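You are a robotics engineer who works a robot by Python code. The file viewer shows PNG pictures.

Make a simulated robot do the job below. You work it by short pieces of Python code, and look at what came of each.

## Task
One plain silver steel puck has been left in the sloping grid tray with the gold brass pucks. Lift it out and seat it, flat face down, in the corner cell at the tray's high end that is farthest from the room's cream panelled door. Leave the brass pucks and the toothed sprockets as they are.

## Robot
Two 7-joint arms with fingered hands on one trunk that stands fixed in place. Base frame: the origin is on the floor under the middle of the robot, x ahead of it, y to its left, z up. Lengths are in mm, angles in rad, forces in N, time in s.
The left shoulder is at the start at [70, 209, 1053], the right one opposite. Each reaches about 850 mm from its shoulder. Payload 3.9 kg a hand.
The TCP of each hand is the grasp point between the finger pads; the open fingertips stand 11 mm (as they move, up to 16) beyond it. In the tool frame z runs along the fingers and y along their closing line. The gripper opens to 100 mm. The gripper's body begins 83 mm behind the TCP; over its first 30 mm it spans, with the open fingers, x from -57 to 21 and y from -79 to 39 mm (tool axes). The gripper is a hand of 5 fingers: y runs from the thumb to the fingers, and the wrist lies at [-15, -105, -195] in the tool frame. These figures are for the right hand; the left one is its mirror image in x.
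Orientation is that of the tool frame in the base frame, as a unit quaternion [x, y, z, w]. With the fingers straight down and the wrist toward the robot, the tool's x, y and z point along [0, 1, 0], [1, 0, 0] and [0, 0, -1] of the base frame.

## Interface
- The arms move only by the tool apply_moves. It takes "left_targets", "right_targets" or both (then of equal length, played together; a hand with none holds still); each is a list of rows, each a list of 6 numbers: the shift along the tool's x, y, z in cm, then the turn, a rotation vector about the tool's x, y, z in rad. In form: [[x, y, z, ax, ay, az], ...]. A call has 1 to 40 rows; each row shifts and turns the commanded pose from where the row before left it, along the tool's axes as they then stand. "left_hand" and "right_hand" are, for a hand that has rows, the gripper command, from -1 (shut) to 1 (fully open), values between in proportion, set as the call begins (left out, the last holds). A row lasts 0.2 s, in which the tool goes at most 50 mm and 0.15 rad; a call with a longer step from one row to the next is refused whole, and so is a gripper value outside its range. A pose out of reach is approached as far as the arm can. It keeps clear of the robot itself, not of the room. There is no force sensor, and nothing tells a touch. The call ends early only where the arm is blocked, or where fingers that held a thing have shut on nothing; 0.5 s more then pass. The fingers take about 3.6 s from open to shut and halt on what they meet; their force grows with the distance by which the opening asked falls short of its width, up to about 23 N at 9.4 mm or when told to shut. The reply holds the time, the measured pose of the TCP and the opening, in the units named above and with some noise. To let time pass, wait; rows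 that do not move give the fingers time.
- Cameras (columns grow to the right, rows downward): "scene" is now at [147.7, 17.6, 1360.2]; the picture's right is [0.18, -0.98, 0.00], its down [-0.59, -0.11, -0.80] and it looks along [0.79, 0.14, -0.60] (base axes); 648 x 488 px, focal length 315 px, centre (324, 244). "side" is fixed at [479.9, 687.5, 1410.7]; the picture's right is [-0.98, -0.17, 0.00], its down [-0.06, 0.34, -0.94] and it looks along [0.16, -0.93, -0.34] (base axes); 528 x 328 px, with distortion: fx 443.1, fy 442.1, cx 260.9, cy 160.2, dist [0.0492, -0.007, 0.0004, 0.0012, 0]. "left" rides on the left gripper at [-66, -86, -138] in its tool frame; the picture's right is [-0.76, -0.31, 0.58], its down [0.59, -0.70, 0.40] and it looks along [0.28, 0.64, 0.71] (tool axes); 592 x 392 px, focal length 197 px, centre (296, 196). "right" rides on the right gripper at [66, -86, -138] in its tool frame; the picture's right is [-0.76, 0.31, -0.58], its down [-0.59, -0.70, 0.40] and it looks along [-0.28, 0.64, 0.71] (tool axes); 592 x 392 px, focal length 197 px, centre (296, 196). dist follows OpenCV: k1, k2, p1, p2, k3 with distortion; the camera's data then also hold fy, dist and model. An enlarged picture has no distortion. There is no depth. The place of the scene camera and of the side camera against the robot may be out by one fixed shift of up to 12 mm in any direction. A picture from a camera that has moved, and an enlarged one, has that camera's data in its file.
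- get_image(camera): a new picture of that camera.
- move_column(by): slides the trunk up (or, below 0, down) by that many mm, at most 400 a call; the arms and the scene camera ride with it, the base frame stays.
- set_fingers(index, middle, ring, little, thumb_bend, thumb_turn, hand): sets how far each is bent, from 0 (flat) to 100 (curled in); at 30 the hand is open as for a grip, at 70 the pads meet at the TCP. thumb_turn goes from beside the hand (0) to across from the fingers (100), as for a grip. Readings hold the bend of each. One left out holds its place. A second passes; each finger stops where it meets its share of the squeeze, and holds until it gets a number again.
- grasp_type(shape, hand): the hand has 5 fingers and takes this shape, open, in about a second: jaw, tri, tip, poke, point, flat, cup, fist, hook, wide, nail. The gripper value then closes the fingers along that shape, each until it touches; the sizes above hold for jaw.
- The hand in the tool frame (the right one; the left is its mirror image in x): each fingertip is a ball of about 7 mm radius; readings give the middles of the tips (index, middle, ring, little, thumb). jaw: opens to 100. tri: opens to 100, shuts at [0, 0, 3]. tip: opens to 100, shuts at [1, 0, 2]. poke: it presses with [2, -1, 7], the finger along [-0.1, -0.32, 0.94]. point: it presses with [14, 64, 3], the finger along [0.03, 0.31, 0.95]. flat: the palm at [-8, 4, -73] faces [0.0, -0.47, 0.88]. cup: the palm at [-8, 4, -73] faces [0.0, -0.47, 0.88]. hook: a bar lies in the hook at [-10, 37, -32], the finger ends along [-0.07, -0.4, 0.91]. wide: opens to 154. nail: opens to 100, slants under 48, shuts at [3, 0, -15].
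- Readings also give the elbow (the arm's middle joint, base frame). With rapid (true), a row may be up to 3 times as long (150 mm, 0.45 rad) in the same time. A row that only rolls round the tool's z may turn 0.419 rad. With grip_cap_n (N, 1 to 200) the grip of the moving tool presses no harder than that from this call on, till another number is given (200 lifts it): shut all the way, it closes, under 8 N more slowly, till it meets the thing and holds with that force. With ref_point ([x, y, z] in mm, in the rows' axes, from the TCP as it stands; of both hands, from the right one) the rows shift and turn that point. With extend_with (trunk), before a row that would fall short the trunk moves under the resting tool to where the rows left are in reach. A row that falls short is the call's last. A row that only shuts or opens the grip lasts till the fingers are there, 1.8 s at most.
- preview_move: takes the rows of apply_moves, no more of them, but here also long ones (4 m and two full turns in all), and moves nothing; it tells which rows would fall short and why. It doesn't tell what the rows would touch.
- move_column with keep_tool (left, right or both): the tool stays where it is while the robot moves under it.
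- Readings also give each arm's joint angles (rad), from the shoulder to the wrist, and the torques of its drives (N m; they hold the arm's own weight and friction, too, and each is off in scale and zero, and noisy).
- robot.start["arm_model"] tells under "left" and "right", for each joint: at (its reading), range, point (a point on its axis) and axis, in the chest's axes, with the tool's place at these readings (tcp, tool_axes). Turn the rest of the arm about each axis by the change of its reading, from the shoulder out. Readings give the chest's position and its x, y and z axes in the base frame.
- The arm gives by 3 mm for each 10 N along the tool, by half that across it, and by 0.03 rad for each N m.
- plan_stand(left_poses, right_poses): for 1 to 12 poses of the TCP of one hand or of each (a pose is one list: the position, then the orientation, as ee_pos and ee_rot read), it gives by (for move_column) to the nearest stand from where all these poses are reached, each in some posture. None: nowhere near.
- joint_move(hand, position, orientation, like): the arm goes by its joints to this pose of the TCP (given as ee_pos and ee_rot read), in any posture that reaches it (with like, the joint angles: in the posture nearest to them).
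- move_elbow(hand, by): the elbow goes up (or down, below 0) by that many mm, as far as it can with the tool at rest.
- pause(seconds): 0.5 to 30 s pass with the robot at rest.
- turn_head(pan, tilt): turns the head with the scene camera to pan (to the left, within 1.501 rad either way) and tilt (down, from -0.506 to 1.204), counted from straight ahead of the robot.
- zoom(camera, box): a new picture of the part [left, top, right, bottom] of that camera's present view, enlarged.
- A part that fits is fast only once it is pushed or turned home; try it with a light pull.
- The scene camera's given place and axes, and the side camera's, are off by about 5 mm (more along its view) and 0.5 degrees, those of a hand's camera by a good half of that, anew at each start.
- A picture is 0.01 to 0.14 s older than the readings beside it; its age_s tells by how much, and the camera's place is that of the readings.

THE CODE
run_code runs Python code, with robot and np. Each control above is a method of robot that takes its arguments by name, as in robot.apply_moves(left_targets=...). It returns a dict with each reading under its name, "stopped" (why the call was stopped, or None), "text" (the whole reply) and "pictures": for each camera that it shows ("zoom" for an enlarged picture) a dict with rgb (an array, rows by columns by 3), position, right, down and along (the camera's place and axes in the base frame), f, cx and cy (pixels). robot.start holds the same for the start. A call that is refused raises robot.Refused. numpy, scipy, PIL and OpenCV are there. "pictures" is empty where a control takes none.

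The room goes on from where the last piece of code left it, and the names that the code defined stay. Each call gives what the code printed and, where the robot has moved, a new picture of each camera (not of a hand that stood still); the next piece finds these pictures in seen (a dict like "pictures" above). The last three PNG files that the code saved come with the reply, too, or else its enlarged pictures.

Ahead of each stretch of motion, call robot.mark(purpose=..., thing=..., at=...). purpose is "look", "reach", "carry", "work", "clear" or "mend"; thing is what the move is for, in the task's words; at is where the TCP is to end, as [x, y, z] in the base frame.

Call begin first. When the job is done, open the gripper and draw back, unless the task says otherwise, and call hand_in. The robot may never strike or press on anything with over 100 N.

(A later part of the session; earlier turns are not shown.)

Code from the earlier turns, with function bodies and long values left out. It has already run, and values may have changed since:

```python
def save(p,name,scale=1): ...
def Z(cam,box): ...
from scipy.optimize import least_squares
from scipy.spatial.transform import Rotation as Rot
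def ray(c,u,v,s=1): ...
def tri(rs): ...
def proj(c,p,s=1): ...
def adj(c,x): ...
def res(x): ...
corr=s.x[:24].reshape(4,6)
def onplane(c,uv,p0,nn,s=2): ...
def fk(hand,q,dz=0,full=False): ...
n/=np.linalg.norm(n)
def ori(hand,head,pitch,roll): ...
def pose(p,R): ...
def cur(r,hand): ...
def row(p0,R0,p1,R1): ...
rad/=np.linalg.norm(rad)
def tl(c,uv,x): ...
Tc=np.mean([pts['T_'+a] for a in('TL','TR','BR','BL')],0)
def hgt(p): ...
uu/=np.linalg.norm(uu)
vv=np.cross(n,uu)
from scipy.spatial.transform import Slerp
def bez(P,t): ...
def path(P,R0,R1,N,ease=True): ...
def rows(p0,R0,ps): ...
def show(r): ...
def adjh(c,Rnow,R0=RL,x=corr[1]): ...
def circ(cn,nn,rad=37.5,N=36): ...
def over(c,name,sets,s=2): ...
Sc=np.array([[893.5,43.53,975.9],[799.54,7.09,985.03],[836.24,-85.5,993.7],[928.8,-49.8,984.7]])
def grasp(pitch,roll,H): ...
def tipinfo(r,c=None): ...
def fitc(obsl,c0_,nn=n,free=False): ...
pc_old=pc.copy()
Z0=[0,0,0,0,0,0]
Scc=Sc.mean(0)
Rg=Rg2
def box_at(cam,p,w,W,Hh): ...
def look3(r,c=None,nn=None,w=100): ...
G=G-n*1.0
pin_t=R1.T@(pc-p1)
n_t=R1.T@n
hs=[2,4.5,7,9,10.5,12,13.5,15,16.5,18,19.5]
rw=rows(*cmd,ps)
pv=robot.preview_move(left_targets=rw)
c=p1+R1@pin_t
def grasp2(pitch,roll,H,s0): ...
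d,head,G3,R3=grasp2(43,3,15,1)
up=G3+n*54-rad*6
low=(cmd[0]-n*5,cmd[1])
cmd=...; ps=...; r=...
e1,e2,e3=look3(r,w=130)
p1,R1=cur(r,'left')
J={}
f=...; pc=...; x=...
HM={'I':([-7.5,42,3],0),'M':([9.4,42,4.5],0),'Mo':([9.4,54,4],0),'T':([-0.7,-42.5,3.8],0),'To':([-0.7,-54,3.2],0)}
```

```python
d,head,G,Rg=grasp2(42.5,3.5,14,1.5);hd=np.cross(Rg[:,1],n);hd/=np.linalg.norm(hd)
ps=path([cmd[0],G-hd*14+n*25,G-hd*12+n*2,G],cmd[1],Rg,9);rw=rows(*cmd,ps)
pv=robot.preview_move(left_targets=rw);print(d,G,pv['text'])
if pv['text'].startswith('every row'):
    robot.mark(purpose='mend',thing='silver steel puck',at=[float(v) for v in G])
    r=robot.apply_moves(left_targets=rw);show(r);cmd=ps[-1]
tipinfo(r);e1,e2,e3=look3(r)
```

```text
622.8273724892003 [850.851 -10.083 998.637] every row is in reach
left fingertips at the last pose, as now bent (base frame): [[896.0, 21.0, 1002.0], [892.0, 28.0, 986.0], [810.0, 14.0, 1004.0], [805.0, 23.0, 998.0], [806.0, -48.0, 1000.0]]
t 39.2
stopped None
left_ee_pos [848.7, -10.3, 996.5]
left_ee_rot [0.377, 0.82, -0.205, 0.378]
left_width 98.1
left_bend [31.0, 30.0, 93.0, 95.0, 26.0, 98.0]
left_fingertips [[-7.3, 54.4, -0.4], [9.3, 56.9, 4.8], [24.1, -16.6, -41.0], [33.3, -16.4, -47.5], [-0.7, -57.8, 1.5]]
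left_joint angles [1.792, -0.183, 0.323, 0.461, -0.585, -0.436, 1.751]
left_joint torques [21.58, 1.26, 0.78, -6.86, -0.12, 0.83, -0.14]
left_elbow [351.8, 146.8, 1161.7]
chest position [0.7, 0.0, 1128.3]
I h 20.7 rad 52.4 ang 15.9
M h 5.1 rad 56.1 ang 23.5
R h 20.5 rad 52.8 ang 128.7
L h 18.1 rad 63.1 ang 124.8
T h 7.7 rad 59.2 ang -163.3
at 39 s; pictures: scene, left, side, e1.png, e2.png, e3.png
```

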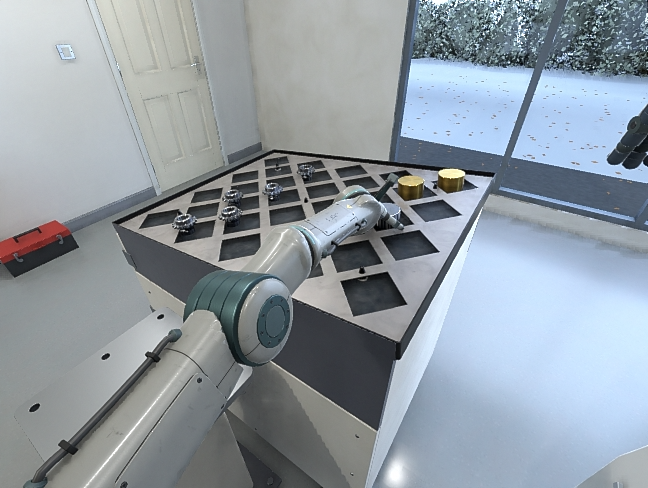

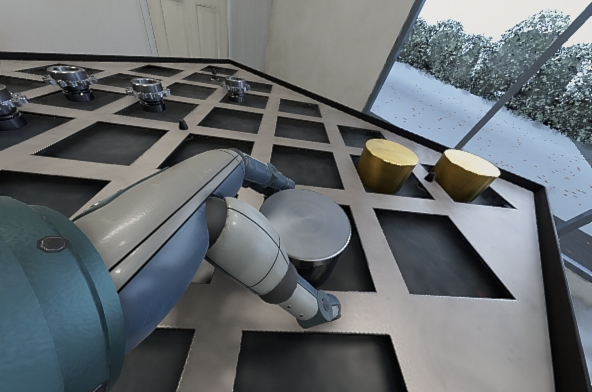

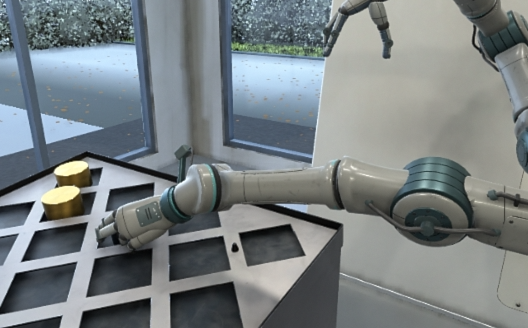

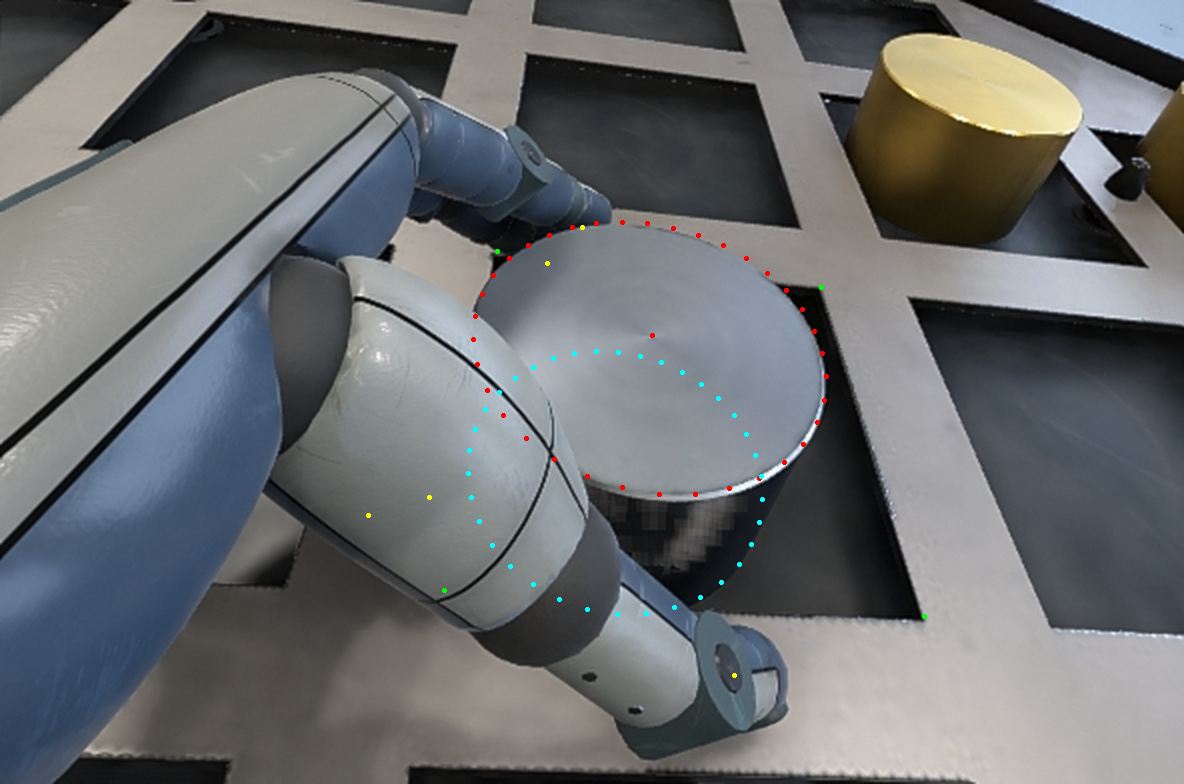

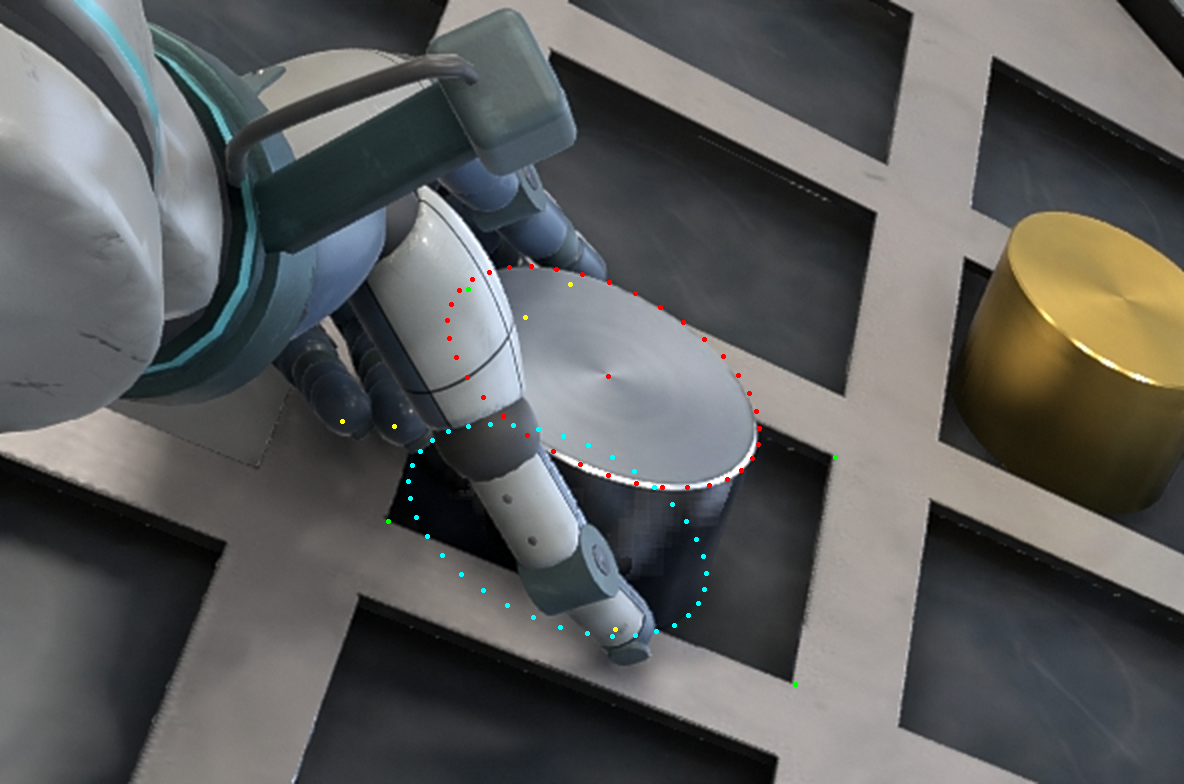

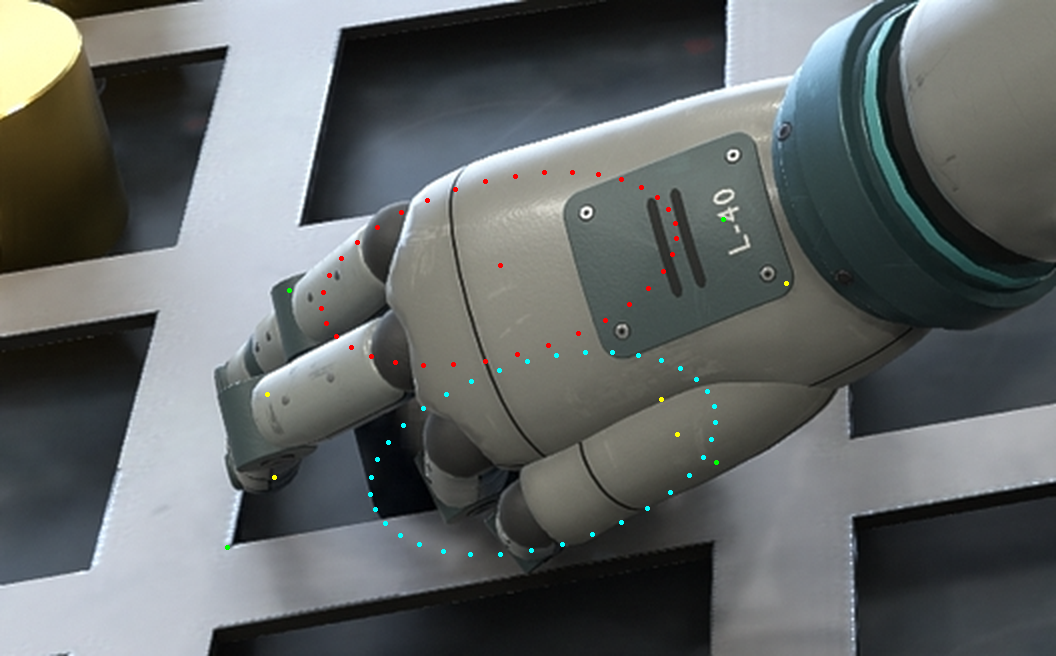

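```python
G=G+hd*1.2
rw=[row(*cmd,G,Rg)]+[Z0]*9
r=robot.apply_moves(left_targets=rw,left_hand=-1);show(r);cmd=(G,Rg);tipinfo(r)
p1,R1=cur(r,'left');pin_t=R1.T@(pc-p1);n_t=R1.T@n
robot.mark(purpose='carry',thing='silver steel puck',at=[float(v) for v in Tc+n*14])
for hs in([2,4.5,7,9,11],[13,15,17,19]):
    ps=[(G+n*h-vv*2*min(1,h/15),Rg) for h in hs];rw=rows(*cmd,ps)
    r=robot.apply_moves(left_targets=rw);show(r);cmd=ps[-1]
p1,R1=cur(r,'left');c=p1+R1@pin_t
print(cmd[0],hgt(c))
tipinfo(r,c);e1,e2,e3=look3(r,c,R1@n_t)
```

```text
t 41.7
stopped None
left_ee_pos [852.0, -8.2, 997.7]
left_ee_rot [0.376, 0.821, -0.21, 0.375]
left_width 65.7
left_bend [41.0, 43.0, 100.0, 100.0, 42.0, 99.0]
left_fingertips [[-7.7, 44.4, 3.0], [8.2, 40.5, 4.2], [23.4, -19.9, -51.9], [31.5, -17.9, -60.8], [-1.2, -42.7, 3.1]]
left_joint angles [1.782, -0.178, 0.344, 0.442, -0.574, -0.45, 1.728]
left_joint torques [21.47, -2.94, 1.91, -5.53, 0.14, 1.13, -0.33]
left_elbow [351.2, 147.4, 1159.4]
chest position [0.9, -0.2, 1128.1]
I h 19.2 rad 46.6 ang 11.4
M h 6.5 rad 43.3 ang 24.0
R h 30.1 rad 59.4 ang 126.0
L h 30.2 rad 70.4 ang 121.4
T h 10.0 rad 40.4 ang -161.1
t 43.2
stopped None
left_ee_pos [852.9, -11.5, 1001.7]
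left_ee_rot [0.376, 0.822, -0.208, 0.374]
left_width 65.4
left_bend [42.0, 44.0, 100.0, 100.0, 42.0, 100.0]
left_fingertips [[-8.3, 41.4, 3.9], [9.7, 38.6, 4.4], [22.6, -19.6, -55.6], [32.1, -17.9, -61.7], [3.9, -43.5, 2.3]]
left_joint angles [1.77, -0.185, 0.36, 0.398, -0.559, -0.489, 1.712]
left_joint torques [32.23, -0.34, 1.5, -11.82, -0.15, 3.76, 0.36]
left_elbow [350.4, 146.9, 1156.3]
chest position [1.8, -0.7, 1127.2]
t 45.3
stopped None
left_ee_pos [851.9, -11.9, 1015.8]
left_ee_rot [0.378, 0.821, -0.205, 0.375]
left_width 63.2
left_bend [44.0, 43.0, 100.0, 100.0, 43.0, 100.0]
left_fingertips [[-8.1, 38.8, 3.8], [10.1, 39.9, 4.3], [22.6, -19.6, -55.6], [32.1, -17.9, -61.7], [5.9, -43.5, 2.4]]
left_joint angles [1.824, -0.18, 0.344, 0.459, -0.56, -0.475, 1.735]
left_joint torques [35.81, 2.82, 1.75, -13.74, -0.09, 4.22, 0.53]
left_elbow [350.0, 147.7, 1172.4]
chest position [2.3, -1.0, 1127.2]
[ 853.312  -10.676 1017.731] 52.021129379275976
I h 36.5 rad 41.3 ang 9.6
M h 22.9 rad 43.2 ang 25.9
R h 50.8 rad 61.4 ang 125.3
L h 48.1 rad 71.4 ang 121.2
T h 22.3 rad 41.0 ang -168.7
at 45 s; pictures: scene, right, left, side, e1.png, e2.png, e3.png
```

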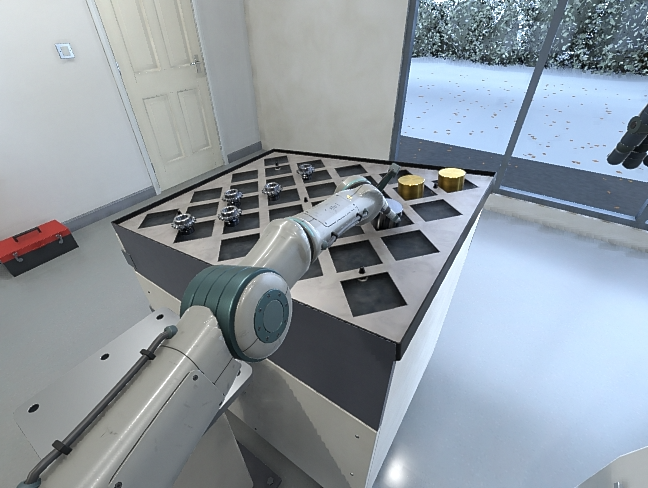

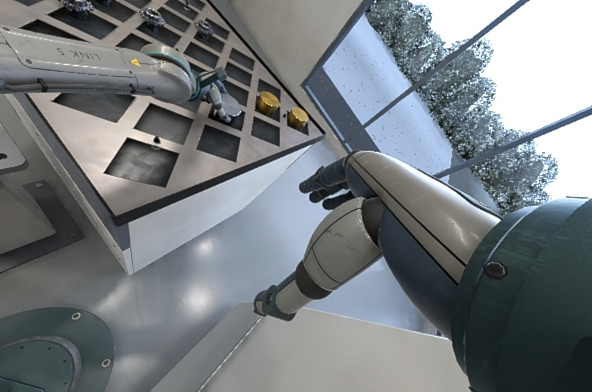

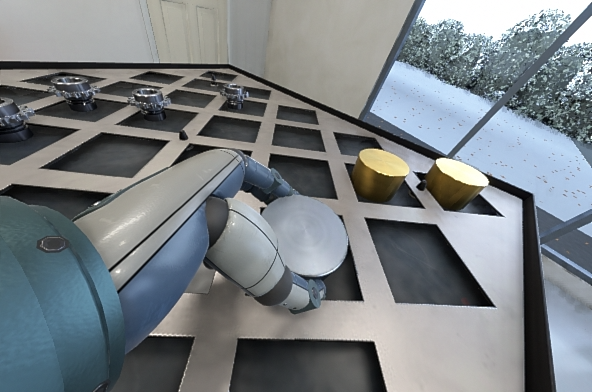

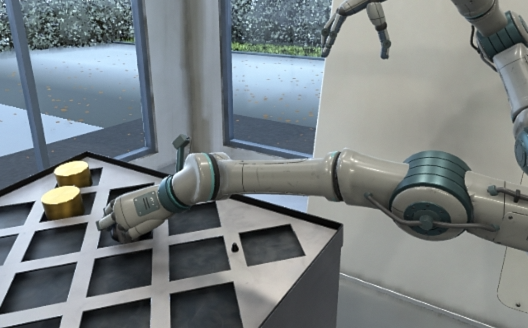

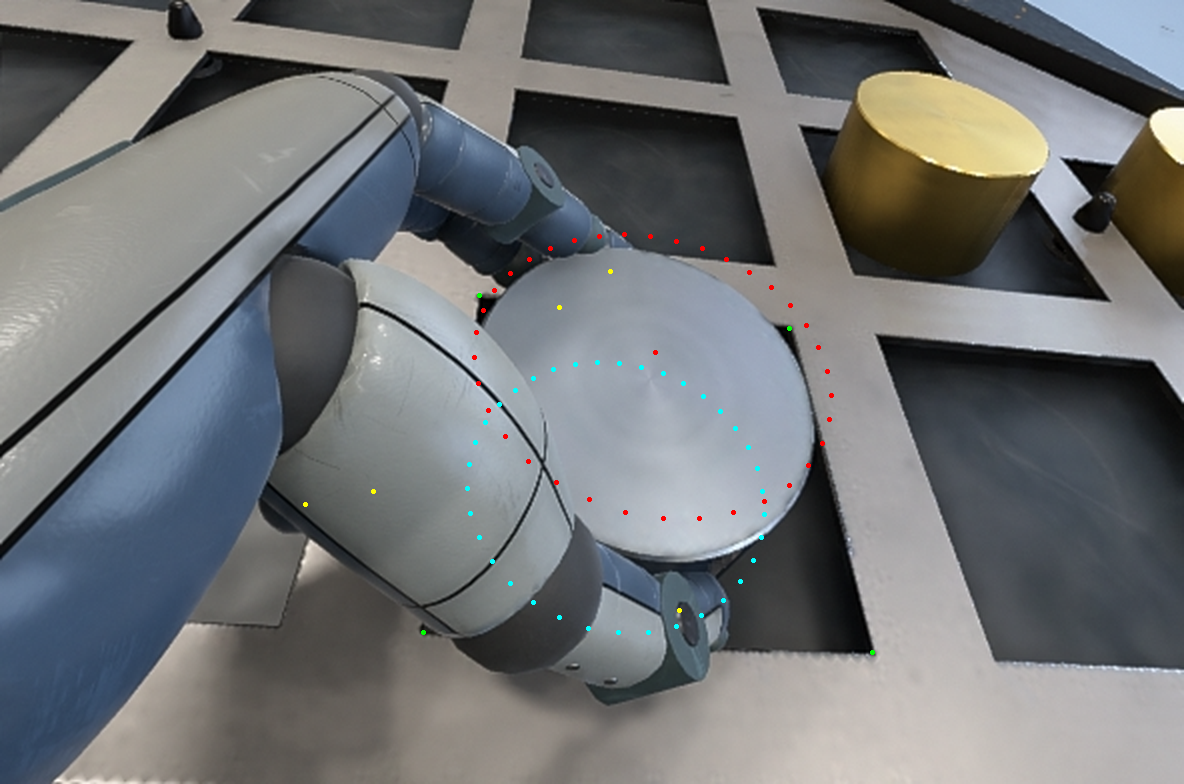

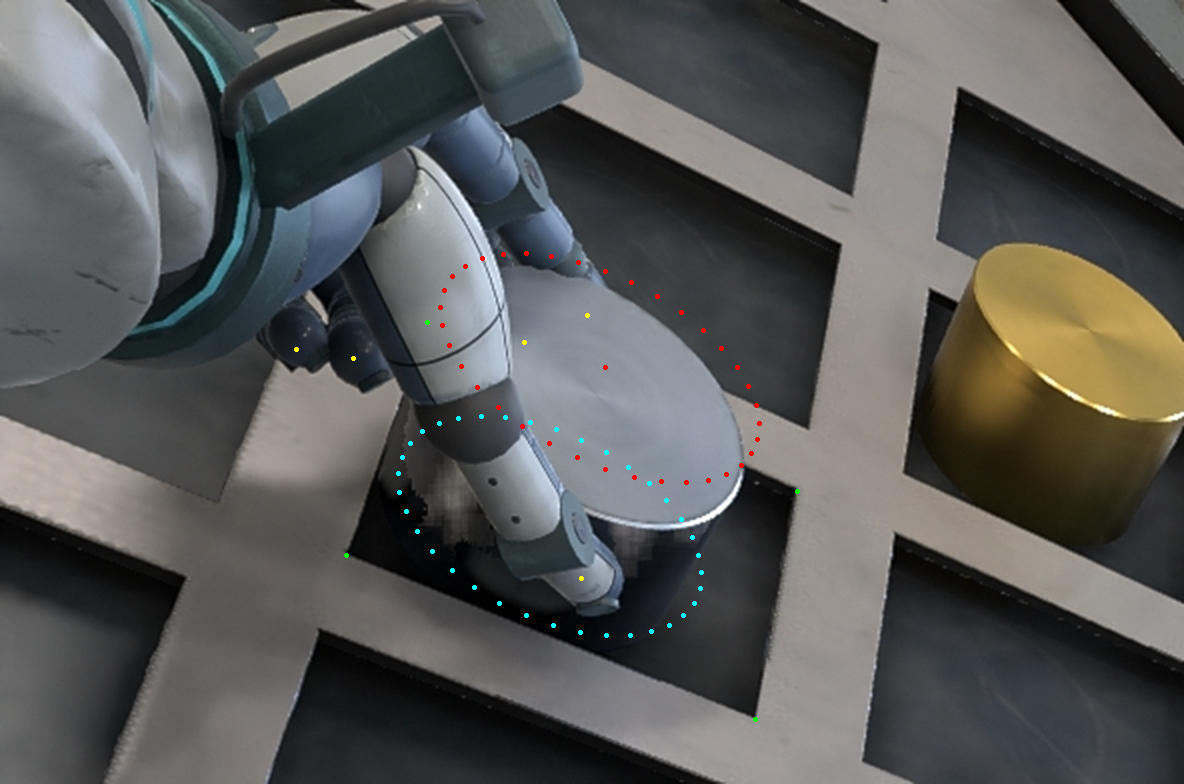

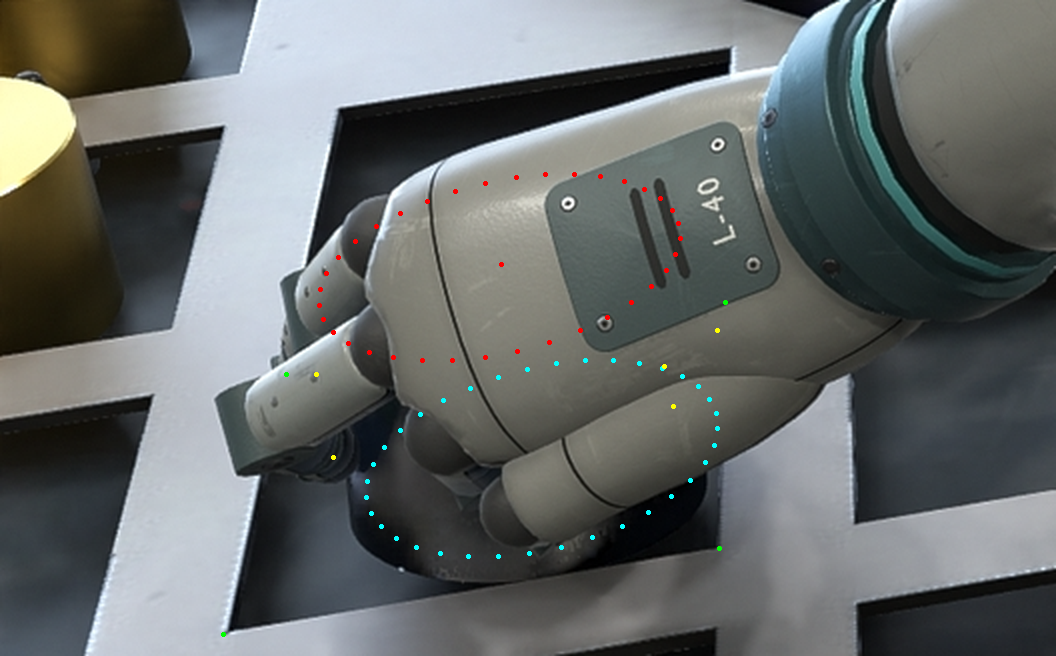

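```python
def fit5(tops,bots,cens,c0_,n0):
    def un(x):
        nn=n0+uu*x[3]+vv*x[4];return c0_+x[:3],nn/np.linalg.norm(nn)
    def f(x):
        c,nn=un(x);o=[]
        for L,off in((tops,0.6),(bots,48.2)):
            for cam,l in L:
                q=proj(cam,circ(c-nn*off,nn,37.5,720),2);cen=proj(cam,c-nn*off,2)
                for uv in l:
                    i=np.argmin(np.linalg.norm(q-uv,axis=1));t=q[(i+1)%720]-q[i-1];t/=np.linalg.norm(t)
                    o.append(t[0]*(uv[1]-q[i][1])-t[1]*(uv[0]-q[i][0]))
        for cam,uv in cens:o+=list((proj(cam,c,2)-uv)*0.7)
        return o
    s=least_squares(f,np.zeros(5),x_scale=[1,1,1,.02,.02],diff_step=None);c,nn=un(s.x)
    return c,nn,np.sqrt(np.mean(np.square(s.fun)))
t1=[(485,325),(520,272),(620,249),(700,267),(780,335),(815,430),(790,513),(740,550),(675,563),(610,548)]
t2=[(515,266),(600,284),(680,340),(735,420),(744,470),(720,512),(660,529),(595,518)]
p1,R1=cur(r,'left')
for args in(([(e1,t1),(e2,t2)],[(e3,[(352,522),(400,567),(490,584),(700,510)])],[(e1,(650,378)),(e2,(603,397))]),([(e1,t1)],[],[(e1,(650,378))])):
    c5,n5,rms=fit5(*args,c,n)
    print(c5,hgt(c5),'tilt u,v',np.degrees([n5@uu,n5@vv]),rms,'lowest',hgt(circ(c5-n5*48.8,n5)).min(),'cell',(c5-n5*48.8-Scc)@uu,(c5-n5*48.8-Scc)@vv)
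    tp=p1+np.array(r['left_fingertips'])@R1.T
    print(' depth under top',((c5-tp)@n5).round(1),'rad',np.linalg.norm(np.cross(tp-c5,n5),axis=1).round(1), R1.T@(c5-p1),R1.T@n5)
ref1=Z('left',[190,130,390,335]);over(adjh(ref1,R1),'f1.png',[(circ(c5,n5),'red'),(c5,'red')])
```

```text
[ 850.608  -14.321 1030.124] 44.7366441451634 tilt u,v [-7.043 -5.885] 2.619134953276517 lowest -9.439103390624146 cell -8.518930739737307 12.437942403105005
 depth under top [14.  28.5 -5.  -1.3 16.6] rad [41.6 41.  60.5 70.6 42. ] [-11.616  -3.288  -8.183] [-0.771 -0.09  -0.63 ]
[ 849.547  -14.667 1032.557] 47.056570786250155 tilt u,v [-6.344 -7.997] 1.476769147285807 lowest -7.635491109974613 cell -10.441843202975376 14.088829466491301
 depth under top [16.2 31.1 -0.2  3.8 19.1] rad [42.7 41.8 59.9 69.9 40.9] [-13.195  -4.457 -10.001] [-0.795 -0.089 -0.6  ]
at 45 s; pictures: f1.png
```

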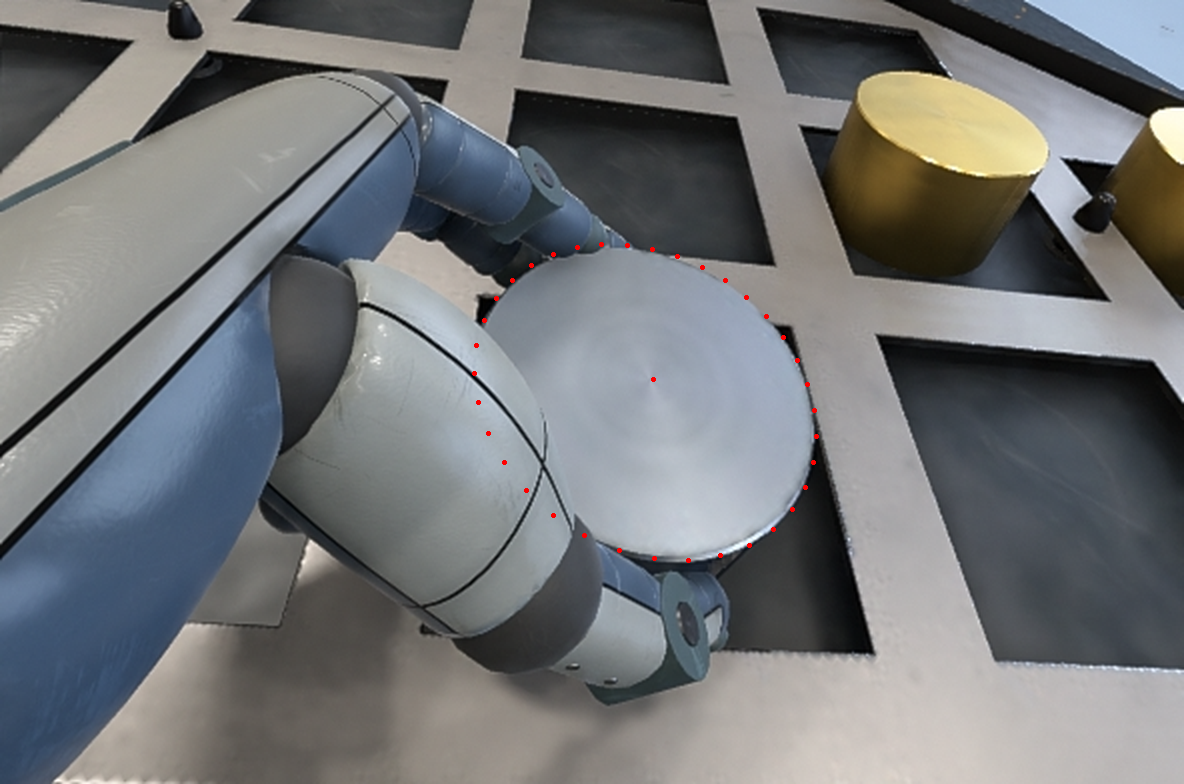

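```python
pin_t=np.array([-12.4,-3.9,-9.1]);n_t=np.array([-0.783,-0.09,-0.615]);n_t/=np.linalg.norm(n_t)
p0=cmd[0]
ps=path([p0,p0+n*14-vv*2,p0+n*23-uu*5],Rg,Rg,8);rw=rows(*cmd,ps)
pv=robot.preview_move(left_targets=rw);print(pv['text'])
if pv['text'].startswith('every row'):
    r=robot.apply_moves(left_targets=rw);show(r);cmd=ps[-1]
p1,R1=cur(r,'left');c=p1+R1@pin_t
print(cmd[0],hgt(c))
tipinfo(r,c);e1,e2,e3=look3(r,c,R1@n_t)
```

```text
every row is in reach
left fingertips at the last pose, as now bent (base frame): [[884.0, 8.0, 1042.0], [877.0, 17.0, 1028.0], [798.0, 22.0, 1059.0], [793.0, 33.0, 1056.0], [814.0, -37.0, 1036.0]]
t 48.1
stopped None
left_ee_pos [847.5, -11.1, 1041.9]
left_ee_rot [0.378, 0.821, -0.205, 0.375]
left_width 63.8
left_bend [44.0, 44.0, 100.0, 100.0, 43.0, 100.0]
left_fingertips [[-7.9, 40.6, 3.8], [10.6, 40.0, 3.5], [22.6, -19.6, -55.6], [32.1, -17.9, -61.7], [4.2, -44.0, 3.8]]
left_joint angles [1.897, -0.168, 0.349, 0.518, -0.545, -0.492, 1.738]
left_joint torques [35.23, 2.02, 2.29, -14.03, 0.02, 4.34, 0.56]
left_elbow [346.8, 149.3, 1193.1]
chest position [2.3, -0.9, 1127.2]
[ 849.839   -9.824 1040.995] 71.65686552048396
I h 62.3 rad 45.6 ang 9.7
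M h 48.9 rad 45.8 ang 25.8
R h 76.6 rad 60.1 ang 123.2
L h 73.8 rad 70.3 ang 119.4
T h 48.4 rad 38.8 ang -164.9
at 48 s; pictures: scene, left, side, e1.png, e2.png, e3.png
```

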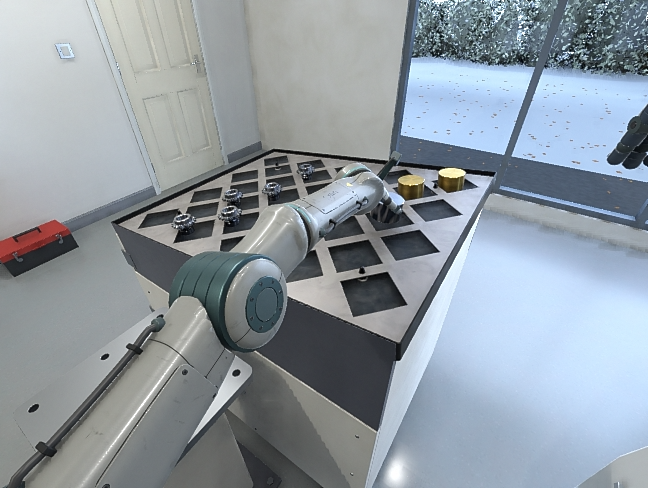

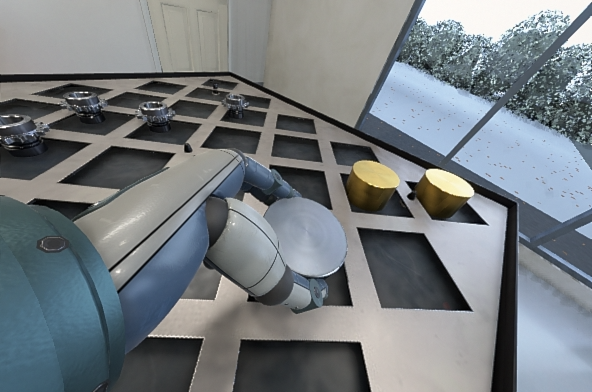

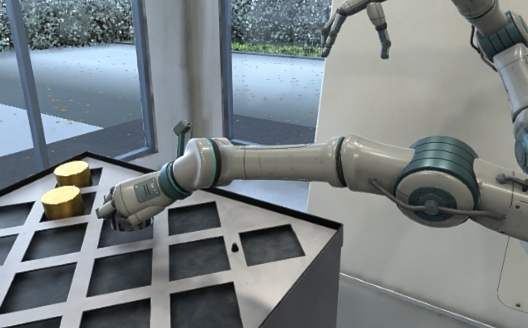

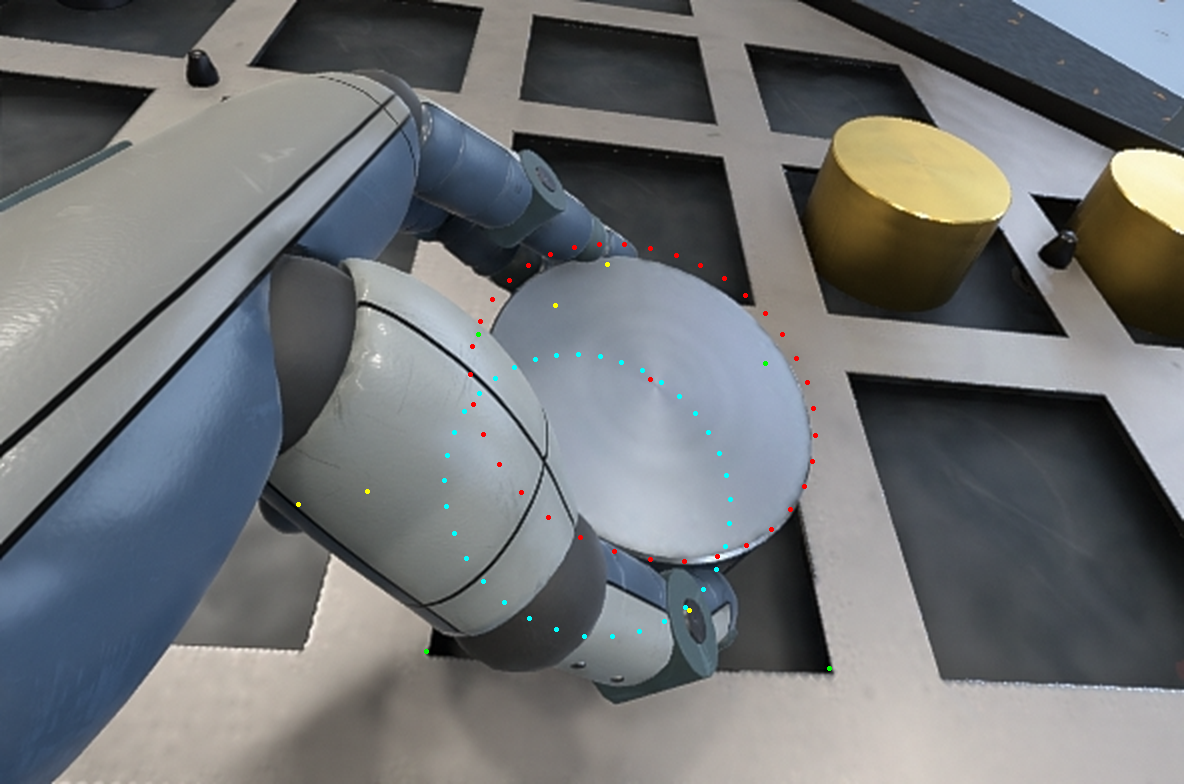

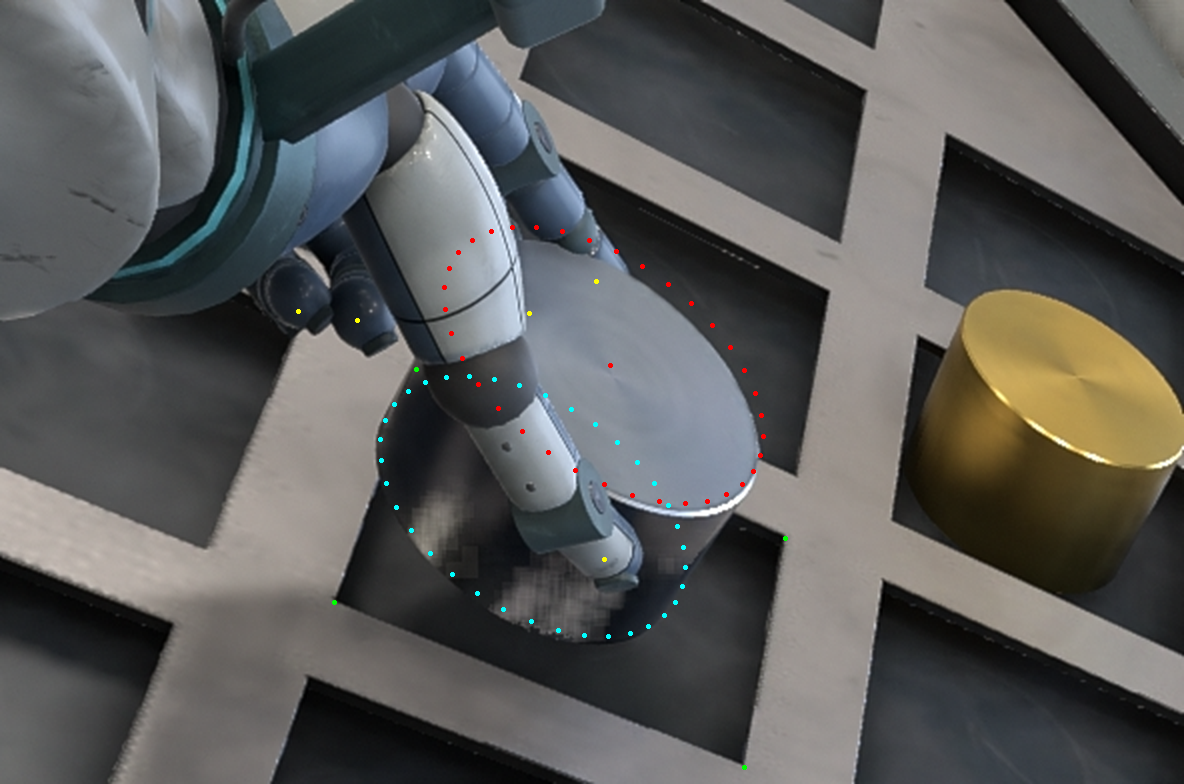

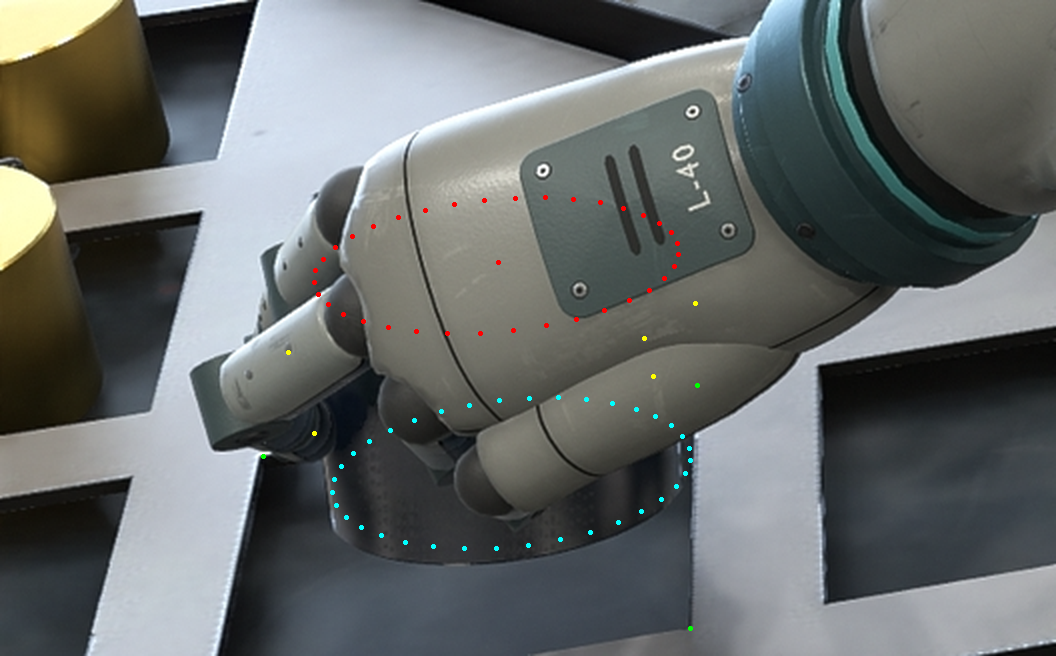

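```python
pin_t=pin_t+Rg.T@(-n*2.3);bot_t=pin_t-n_t*48.8
npk=Rg@n_t;ax=np.cross(npk,n);Rf=Rot.from_rotvec(ax*0.65).as_matrix()@Rg
b0=cmd[0]+Rg@bot_t;h0=hgt(b0)
def W(u,v,h): return Tc+uu*u+vv*v+n*h
cp=[np.array([(b0-Tc)@uu,(b0-Tc)@vv]),[150,-55],[5,-95],[-1,1]]
N1=15;N2=8;sl=Slerp([0,1],Rot.from_matrix([Rg,Rf]));ps=[];dm=1e9
ez=lambda t:0.5-0.5*np.cos(np.pi*min(1,max(0,t)))
for i in range(1,N1+N2):
    u,v=bez(cp,ez(i/N1));t=ez((i-N1+1)/N2);h=h0+(-12.5-h0)*t
    R=sl(ez((i-N1+3)/(N2+2))).as_matrix()
    ps.append((W(u,v,h)-R@bot_t,R));dm=min(dm,np.hypot(u-64,v))
rw=rows(*cmd,ps)
pv=robot.preview_move(left_targets=rw);print(h0,dm,pv['text'])
if pv['text'].startswith('every row') and dm>50:
    robot.mark(purpose='carry',thing='silver steel puck',at=[float(v) for v in ps[-1][0]])
    r=robot.apply_moves(left_targets=rw);show(r);cmd=ps[-1]
p1,R1=cur(r,'left');c=p1+R1@pin_t
print(cmd[0],hgt(c))
tipinfo(r,c);e1,e2,e3=look3(r,c,R1@n_t,w=160)
```

```text
20.62041938760824 61.78086497294852 every row is in reach
left fingertips at the last pose, as now bent (base frame): [[614.0, 27.0, 1017.0], [606.0, 35.0, 1002.0], [528.0, 42.0, 1036.0], [523.0, 52.0, 1033.0], [544.0, -20.0, 1020.0]]
t 49.2
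stopped stopped in row 1 (left hand): the held thing left the tool; the commanded pose is now the measured one
left_ee_pos [846.2, -10.4, 1045.8]
left_ee_rot [0.377, 0.821, -0.205, 0.377]
left_width 31.3
left_bend [64.0, 60.0, 94.0, 96.0, 55.0, 100.0]
left_fingertips [[-8.8, 15.0, 4.1], [9.7, 20.5, 4.4], [23.9, -16.2, -40.7], [33.1, -16.1, -49.1], [0.3, -27.7, 2.2]]
left_joint angles [1.848, -0.084, 0.689, 0.515, -0.976, -0.571, 1.874]
left_joint torques [21.88, 0.5, 1.95, -5.51, -0.14, 0.89, -0.06]
left_elbow [350.6, 165.9, 1183.9]
chest position [-0.4, 0.4, 1127.8]
[ 579.135    8.693 1019.514] 73.24211992810672
I h 65.1 rad 20.9 ang -2.6
M h 51.6 rad 26.4 ang 28.8
R h 69.4 rad 49.3 ang 121.9
L h 68.3 rad 61.4 ang 119.0
T h 57.1 rad 22.7 ang -162.7
at 49 s; pictures: scene, left, side, e1.png, e2.png, e3.png
```

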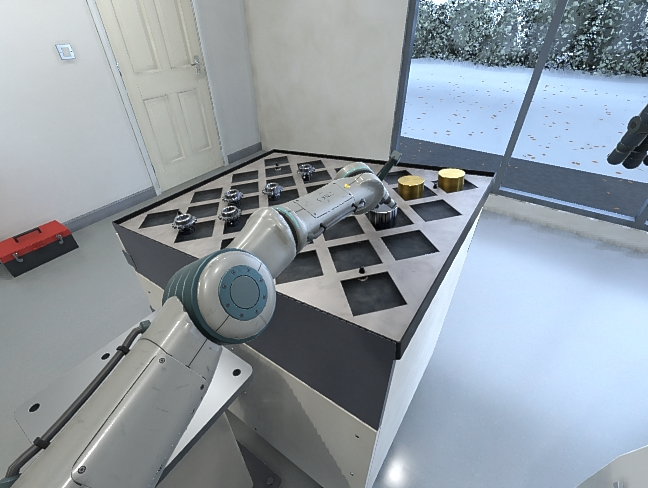

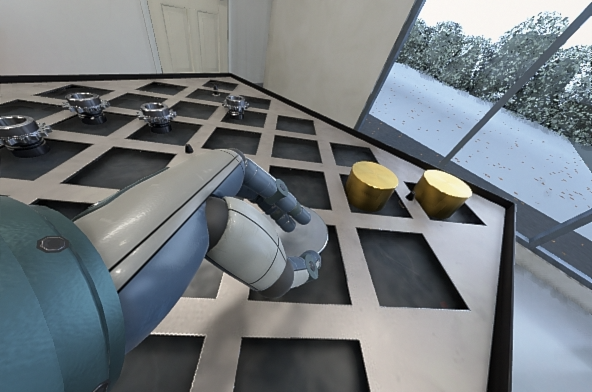

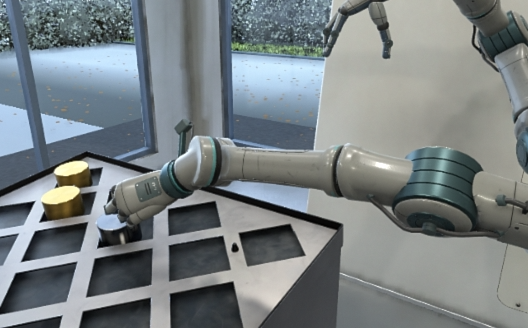

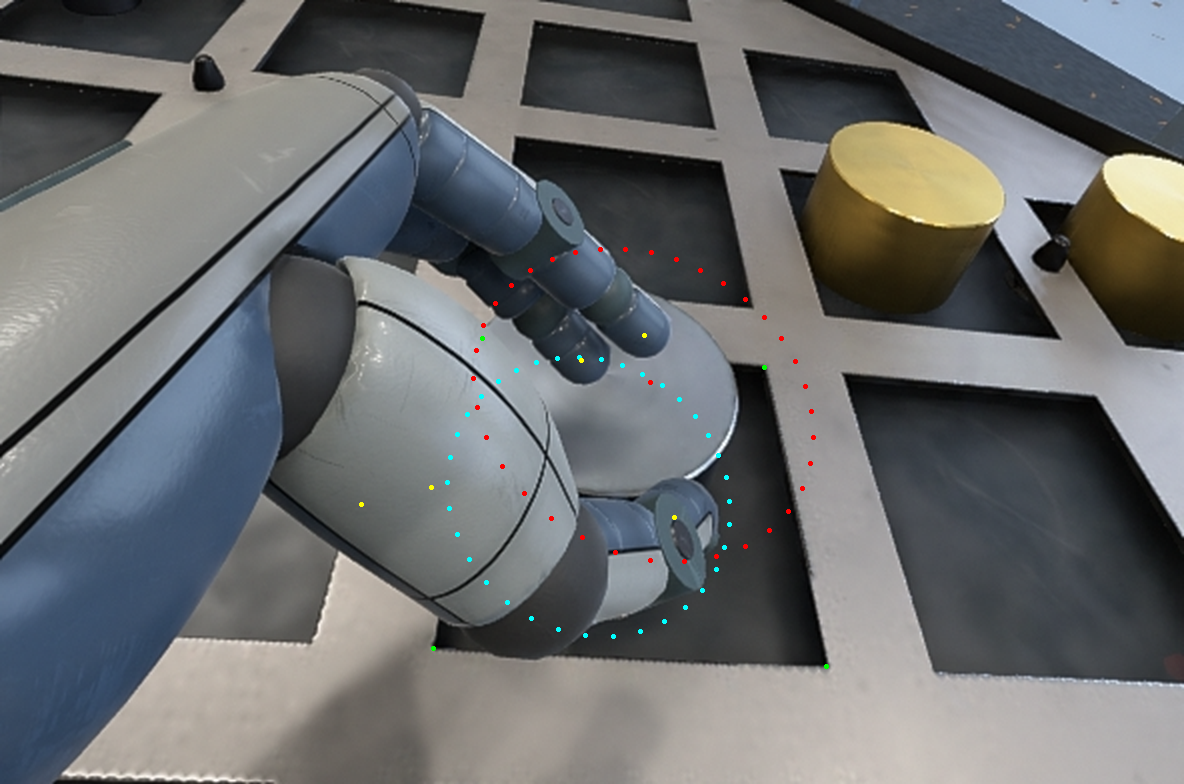

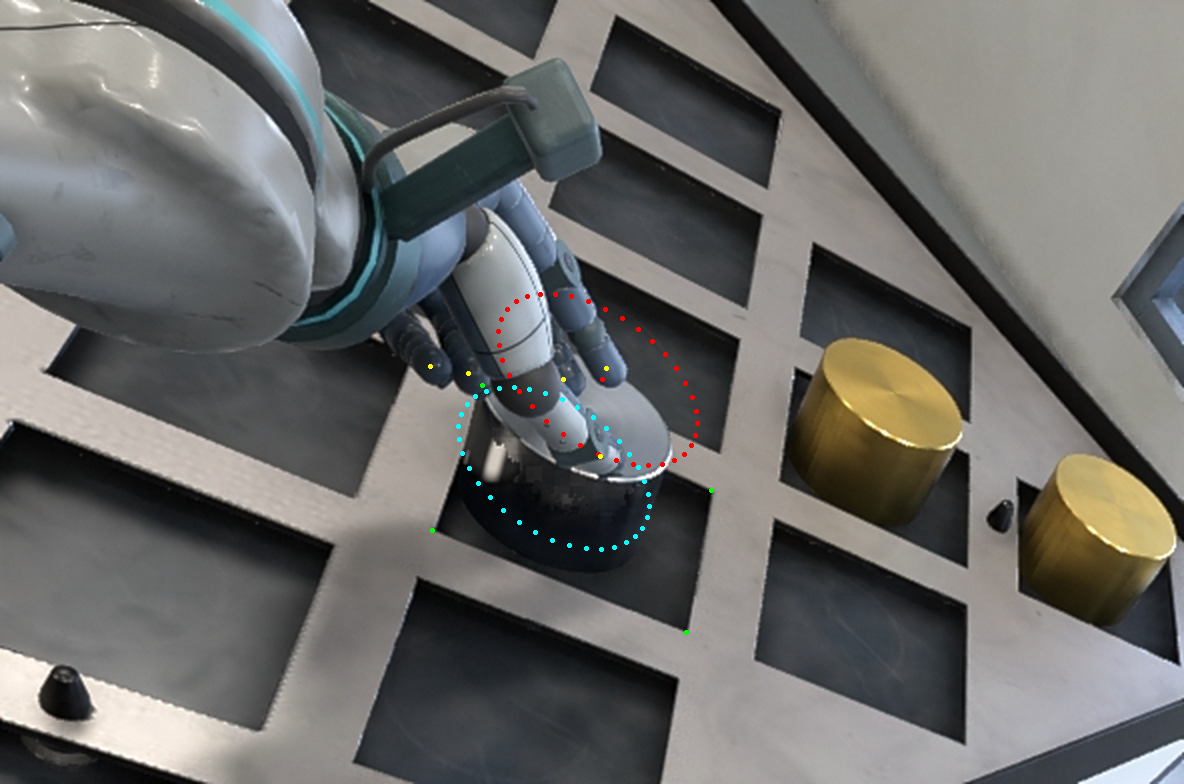

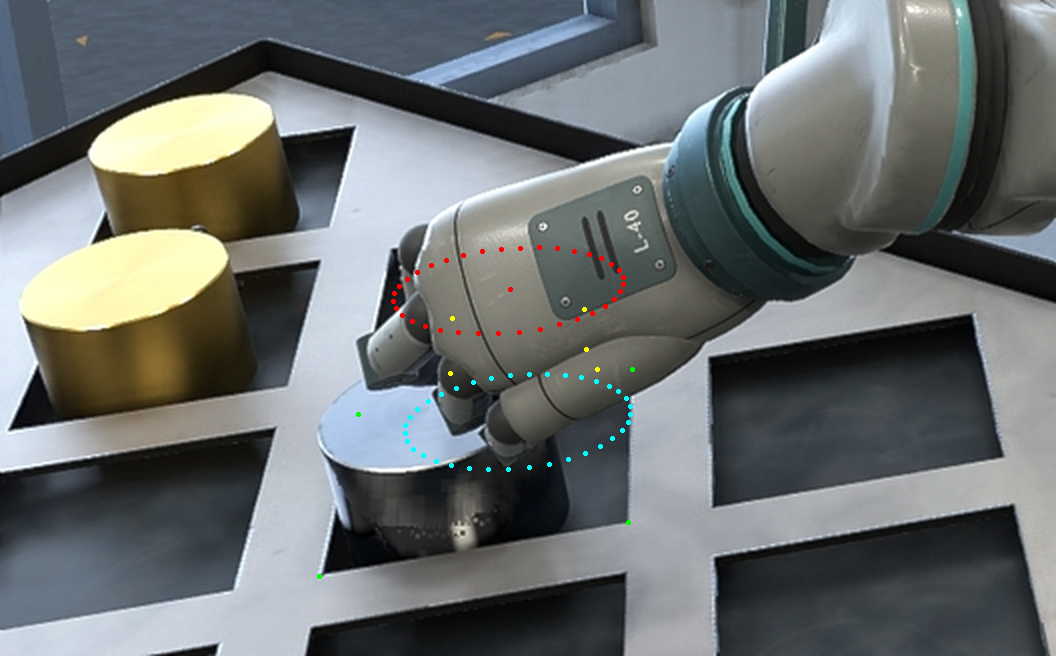

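```python
print(pv.keys())
cmd=cur(r,'left')
pc,x,f=fitc([(e3,[(318,432),(400,473),(350,385)]),(e2,[(672,450),(630,482),(640,397)]),(e1,[(740,405),(700,474),(690,318),(610,497)])],pc_old);print(pc,x,f,(pc-Scc)@uu,(pc-Scc)@vv)
pc_far=pc.copy()
HM={'I':([-7.5,49,2],0),'M':([9.4,51,4.5],0),'T':([-0.7,-52,3.2],0),'RPIP':([29,23,-37],0),'RDIP':([25,-4,-38],0),'LPIP':([44,16,-46],11),'LMCP':([47,20,-80.5],11)}
def report(G_,R):
    o={}
    for k,v in HM.items():
        t=G_+R@np.array(v[0]);q=t-pc
        o[k]=(round(float(hgt(t)-v[1]),1),round(float(np.hypot(q@vv,q@uu)),1),round(float(np.degrees(np.arctan2(q@vv,q@uu)))),round(float((t-Scc)@uu)),round(float((t-Scc)@vv)))
    return o
for a in((31,3.5,25,2),(32,3.5,24.5,2)):
    d,head,G_,R=grasp2(*a);print(a,head,G_.round(1),round(d,1),report(G_,R))
over(adj(Z('scene',[340,150,490,263]),corr[0]),'f1.png',[(circ(pc,n),'red'),(Sc,'lime')])
```

```text
dict_keys(['stopped', 'text', 'every row is in reach', 'left fingertips at the last pose, as now bent (base frame)', 'pictures'])
[ 871.535   -2.329 1017.367] [-1.516  0.563] [ 0.386  0.571  1.693  0.162  0.444 -1.876  0.55  -0.055 -0.466 -0.409] 10.368083080297591 12.004642768918874
(31, 3.5, 25, 2) -46.0 [ 869.7   -2.  1007.8] 623.0 {'I': (33.4, 48.7, 19, 57, 28), 'M': (17.8, 51.6, 26, 57, 35), 'T': (20.8, 51.9, -156, -37, -9), 'RPIP': (20.6, 53.9, 87, 13, 66), 'RDIP': (22.9, 47.6, 118, -12, 54), 'LPIP': (1.0, 66.3, 98, 1, 78), 'LMCP': (16.4, 97.3, 101, -8, 107)}
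(32, 3.5, 24.5, 2) -46.0 [ 869.6   -2.1 1007.3] 624.1 {'I': (32.8, 48.7, 19, 57, 27), 'M': (17.3, 51.6, 26, 57, 35), 'T': (20.2, 51.8, -156, -37, -9), 'RPIP': (20.9, 54.0, 87, 13, 66), 'RDIP': (23.2, 47.6, 118, -12, 54), 'LPIP': (1.6, 66.5, 98, 1, 78), 'LMCP': (17.5, 97.2, 101, -8, 107)}
at 50 s; pictures: f1.png
```

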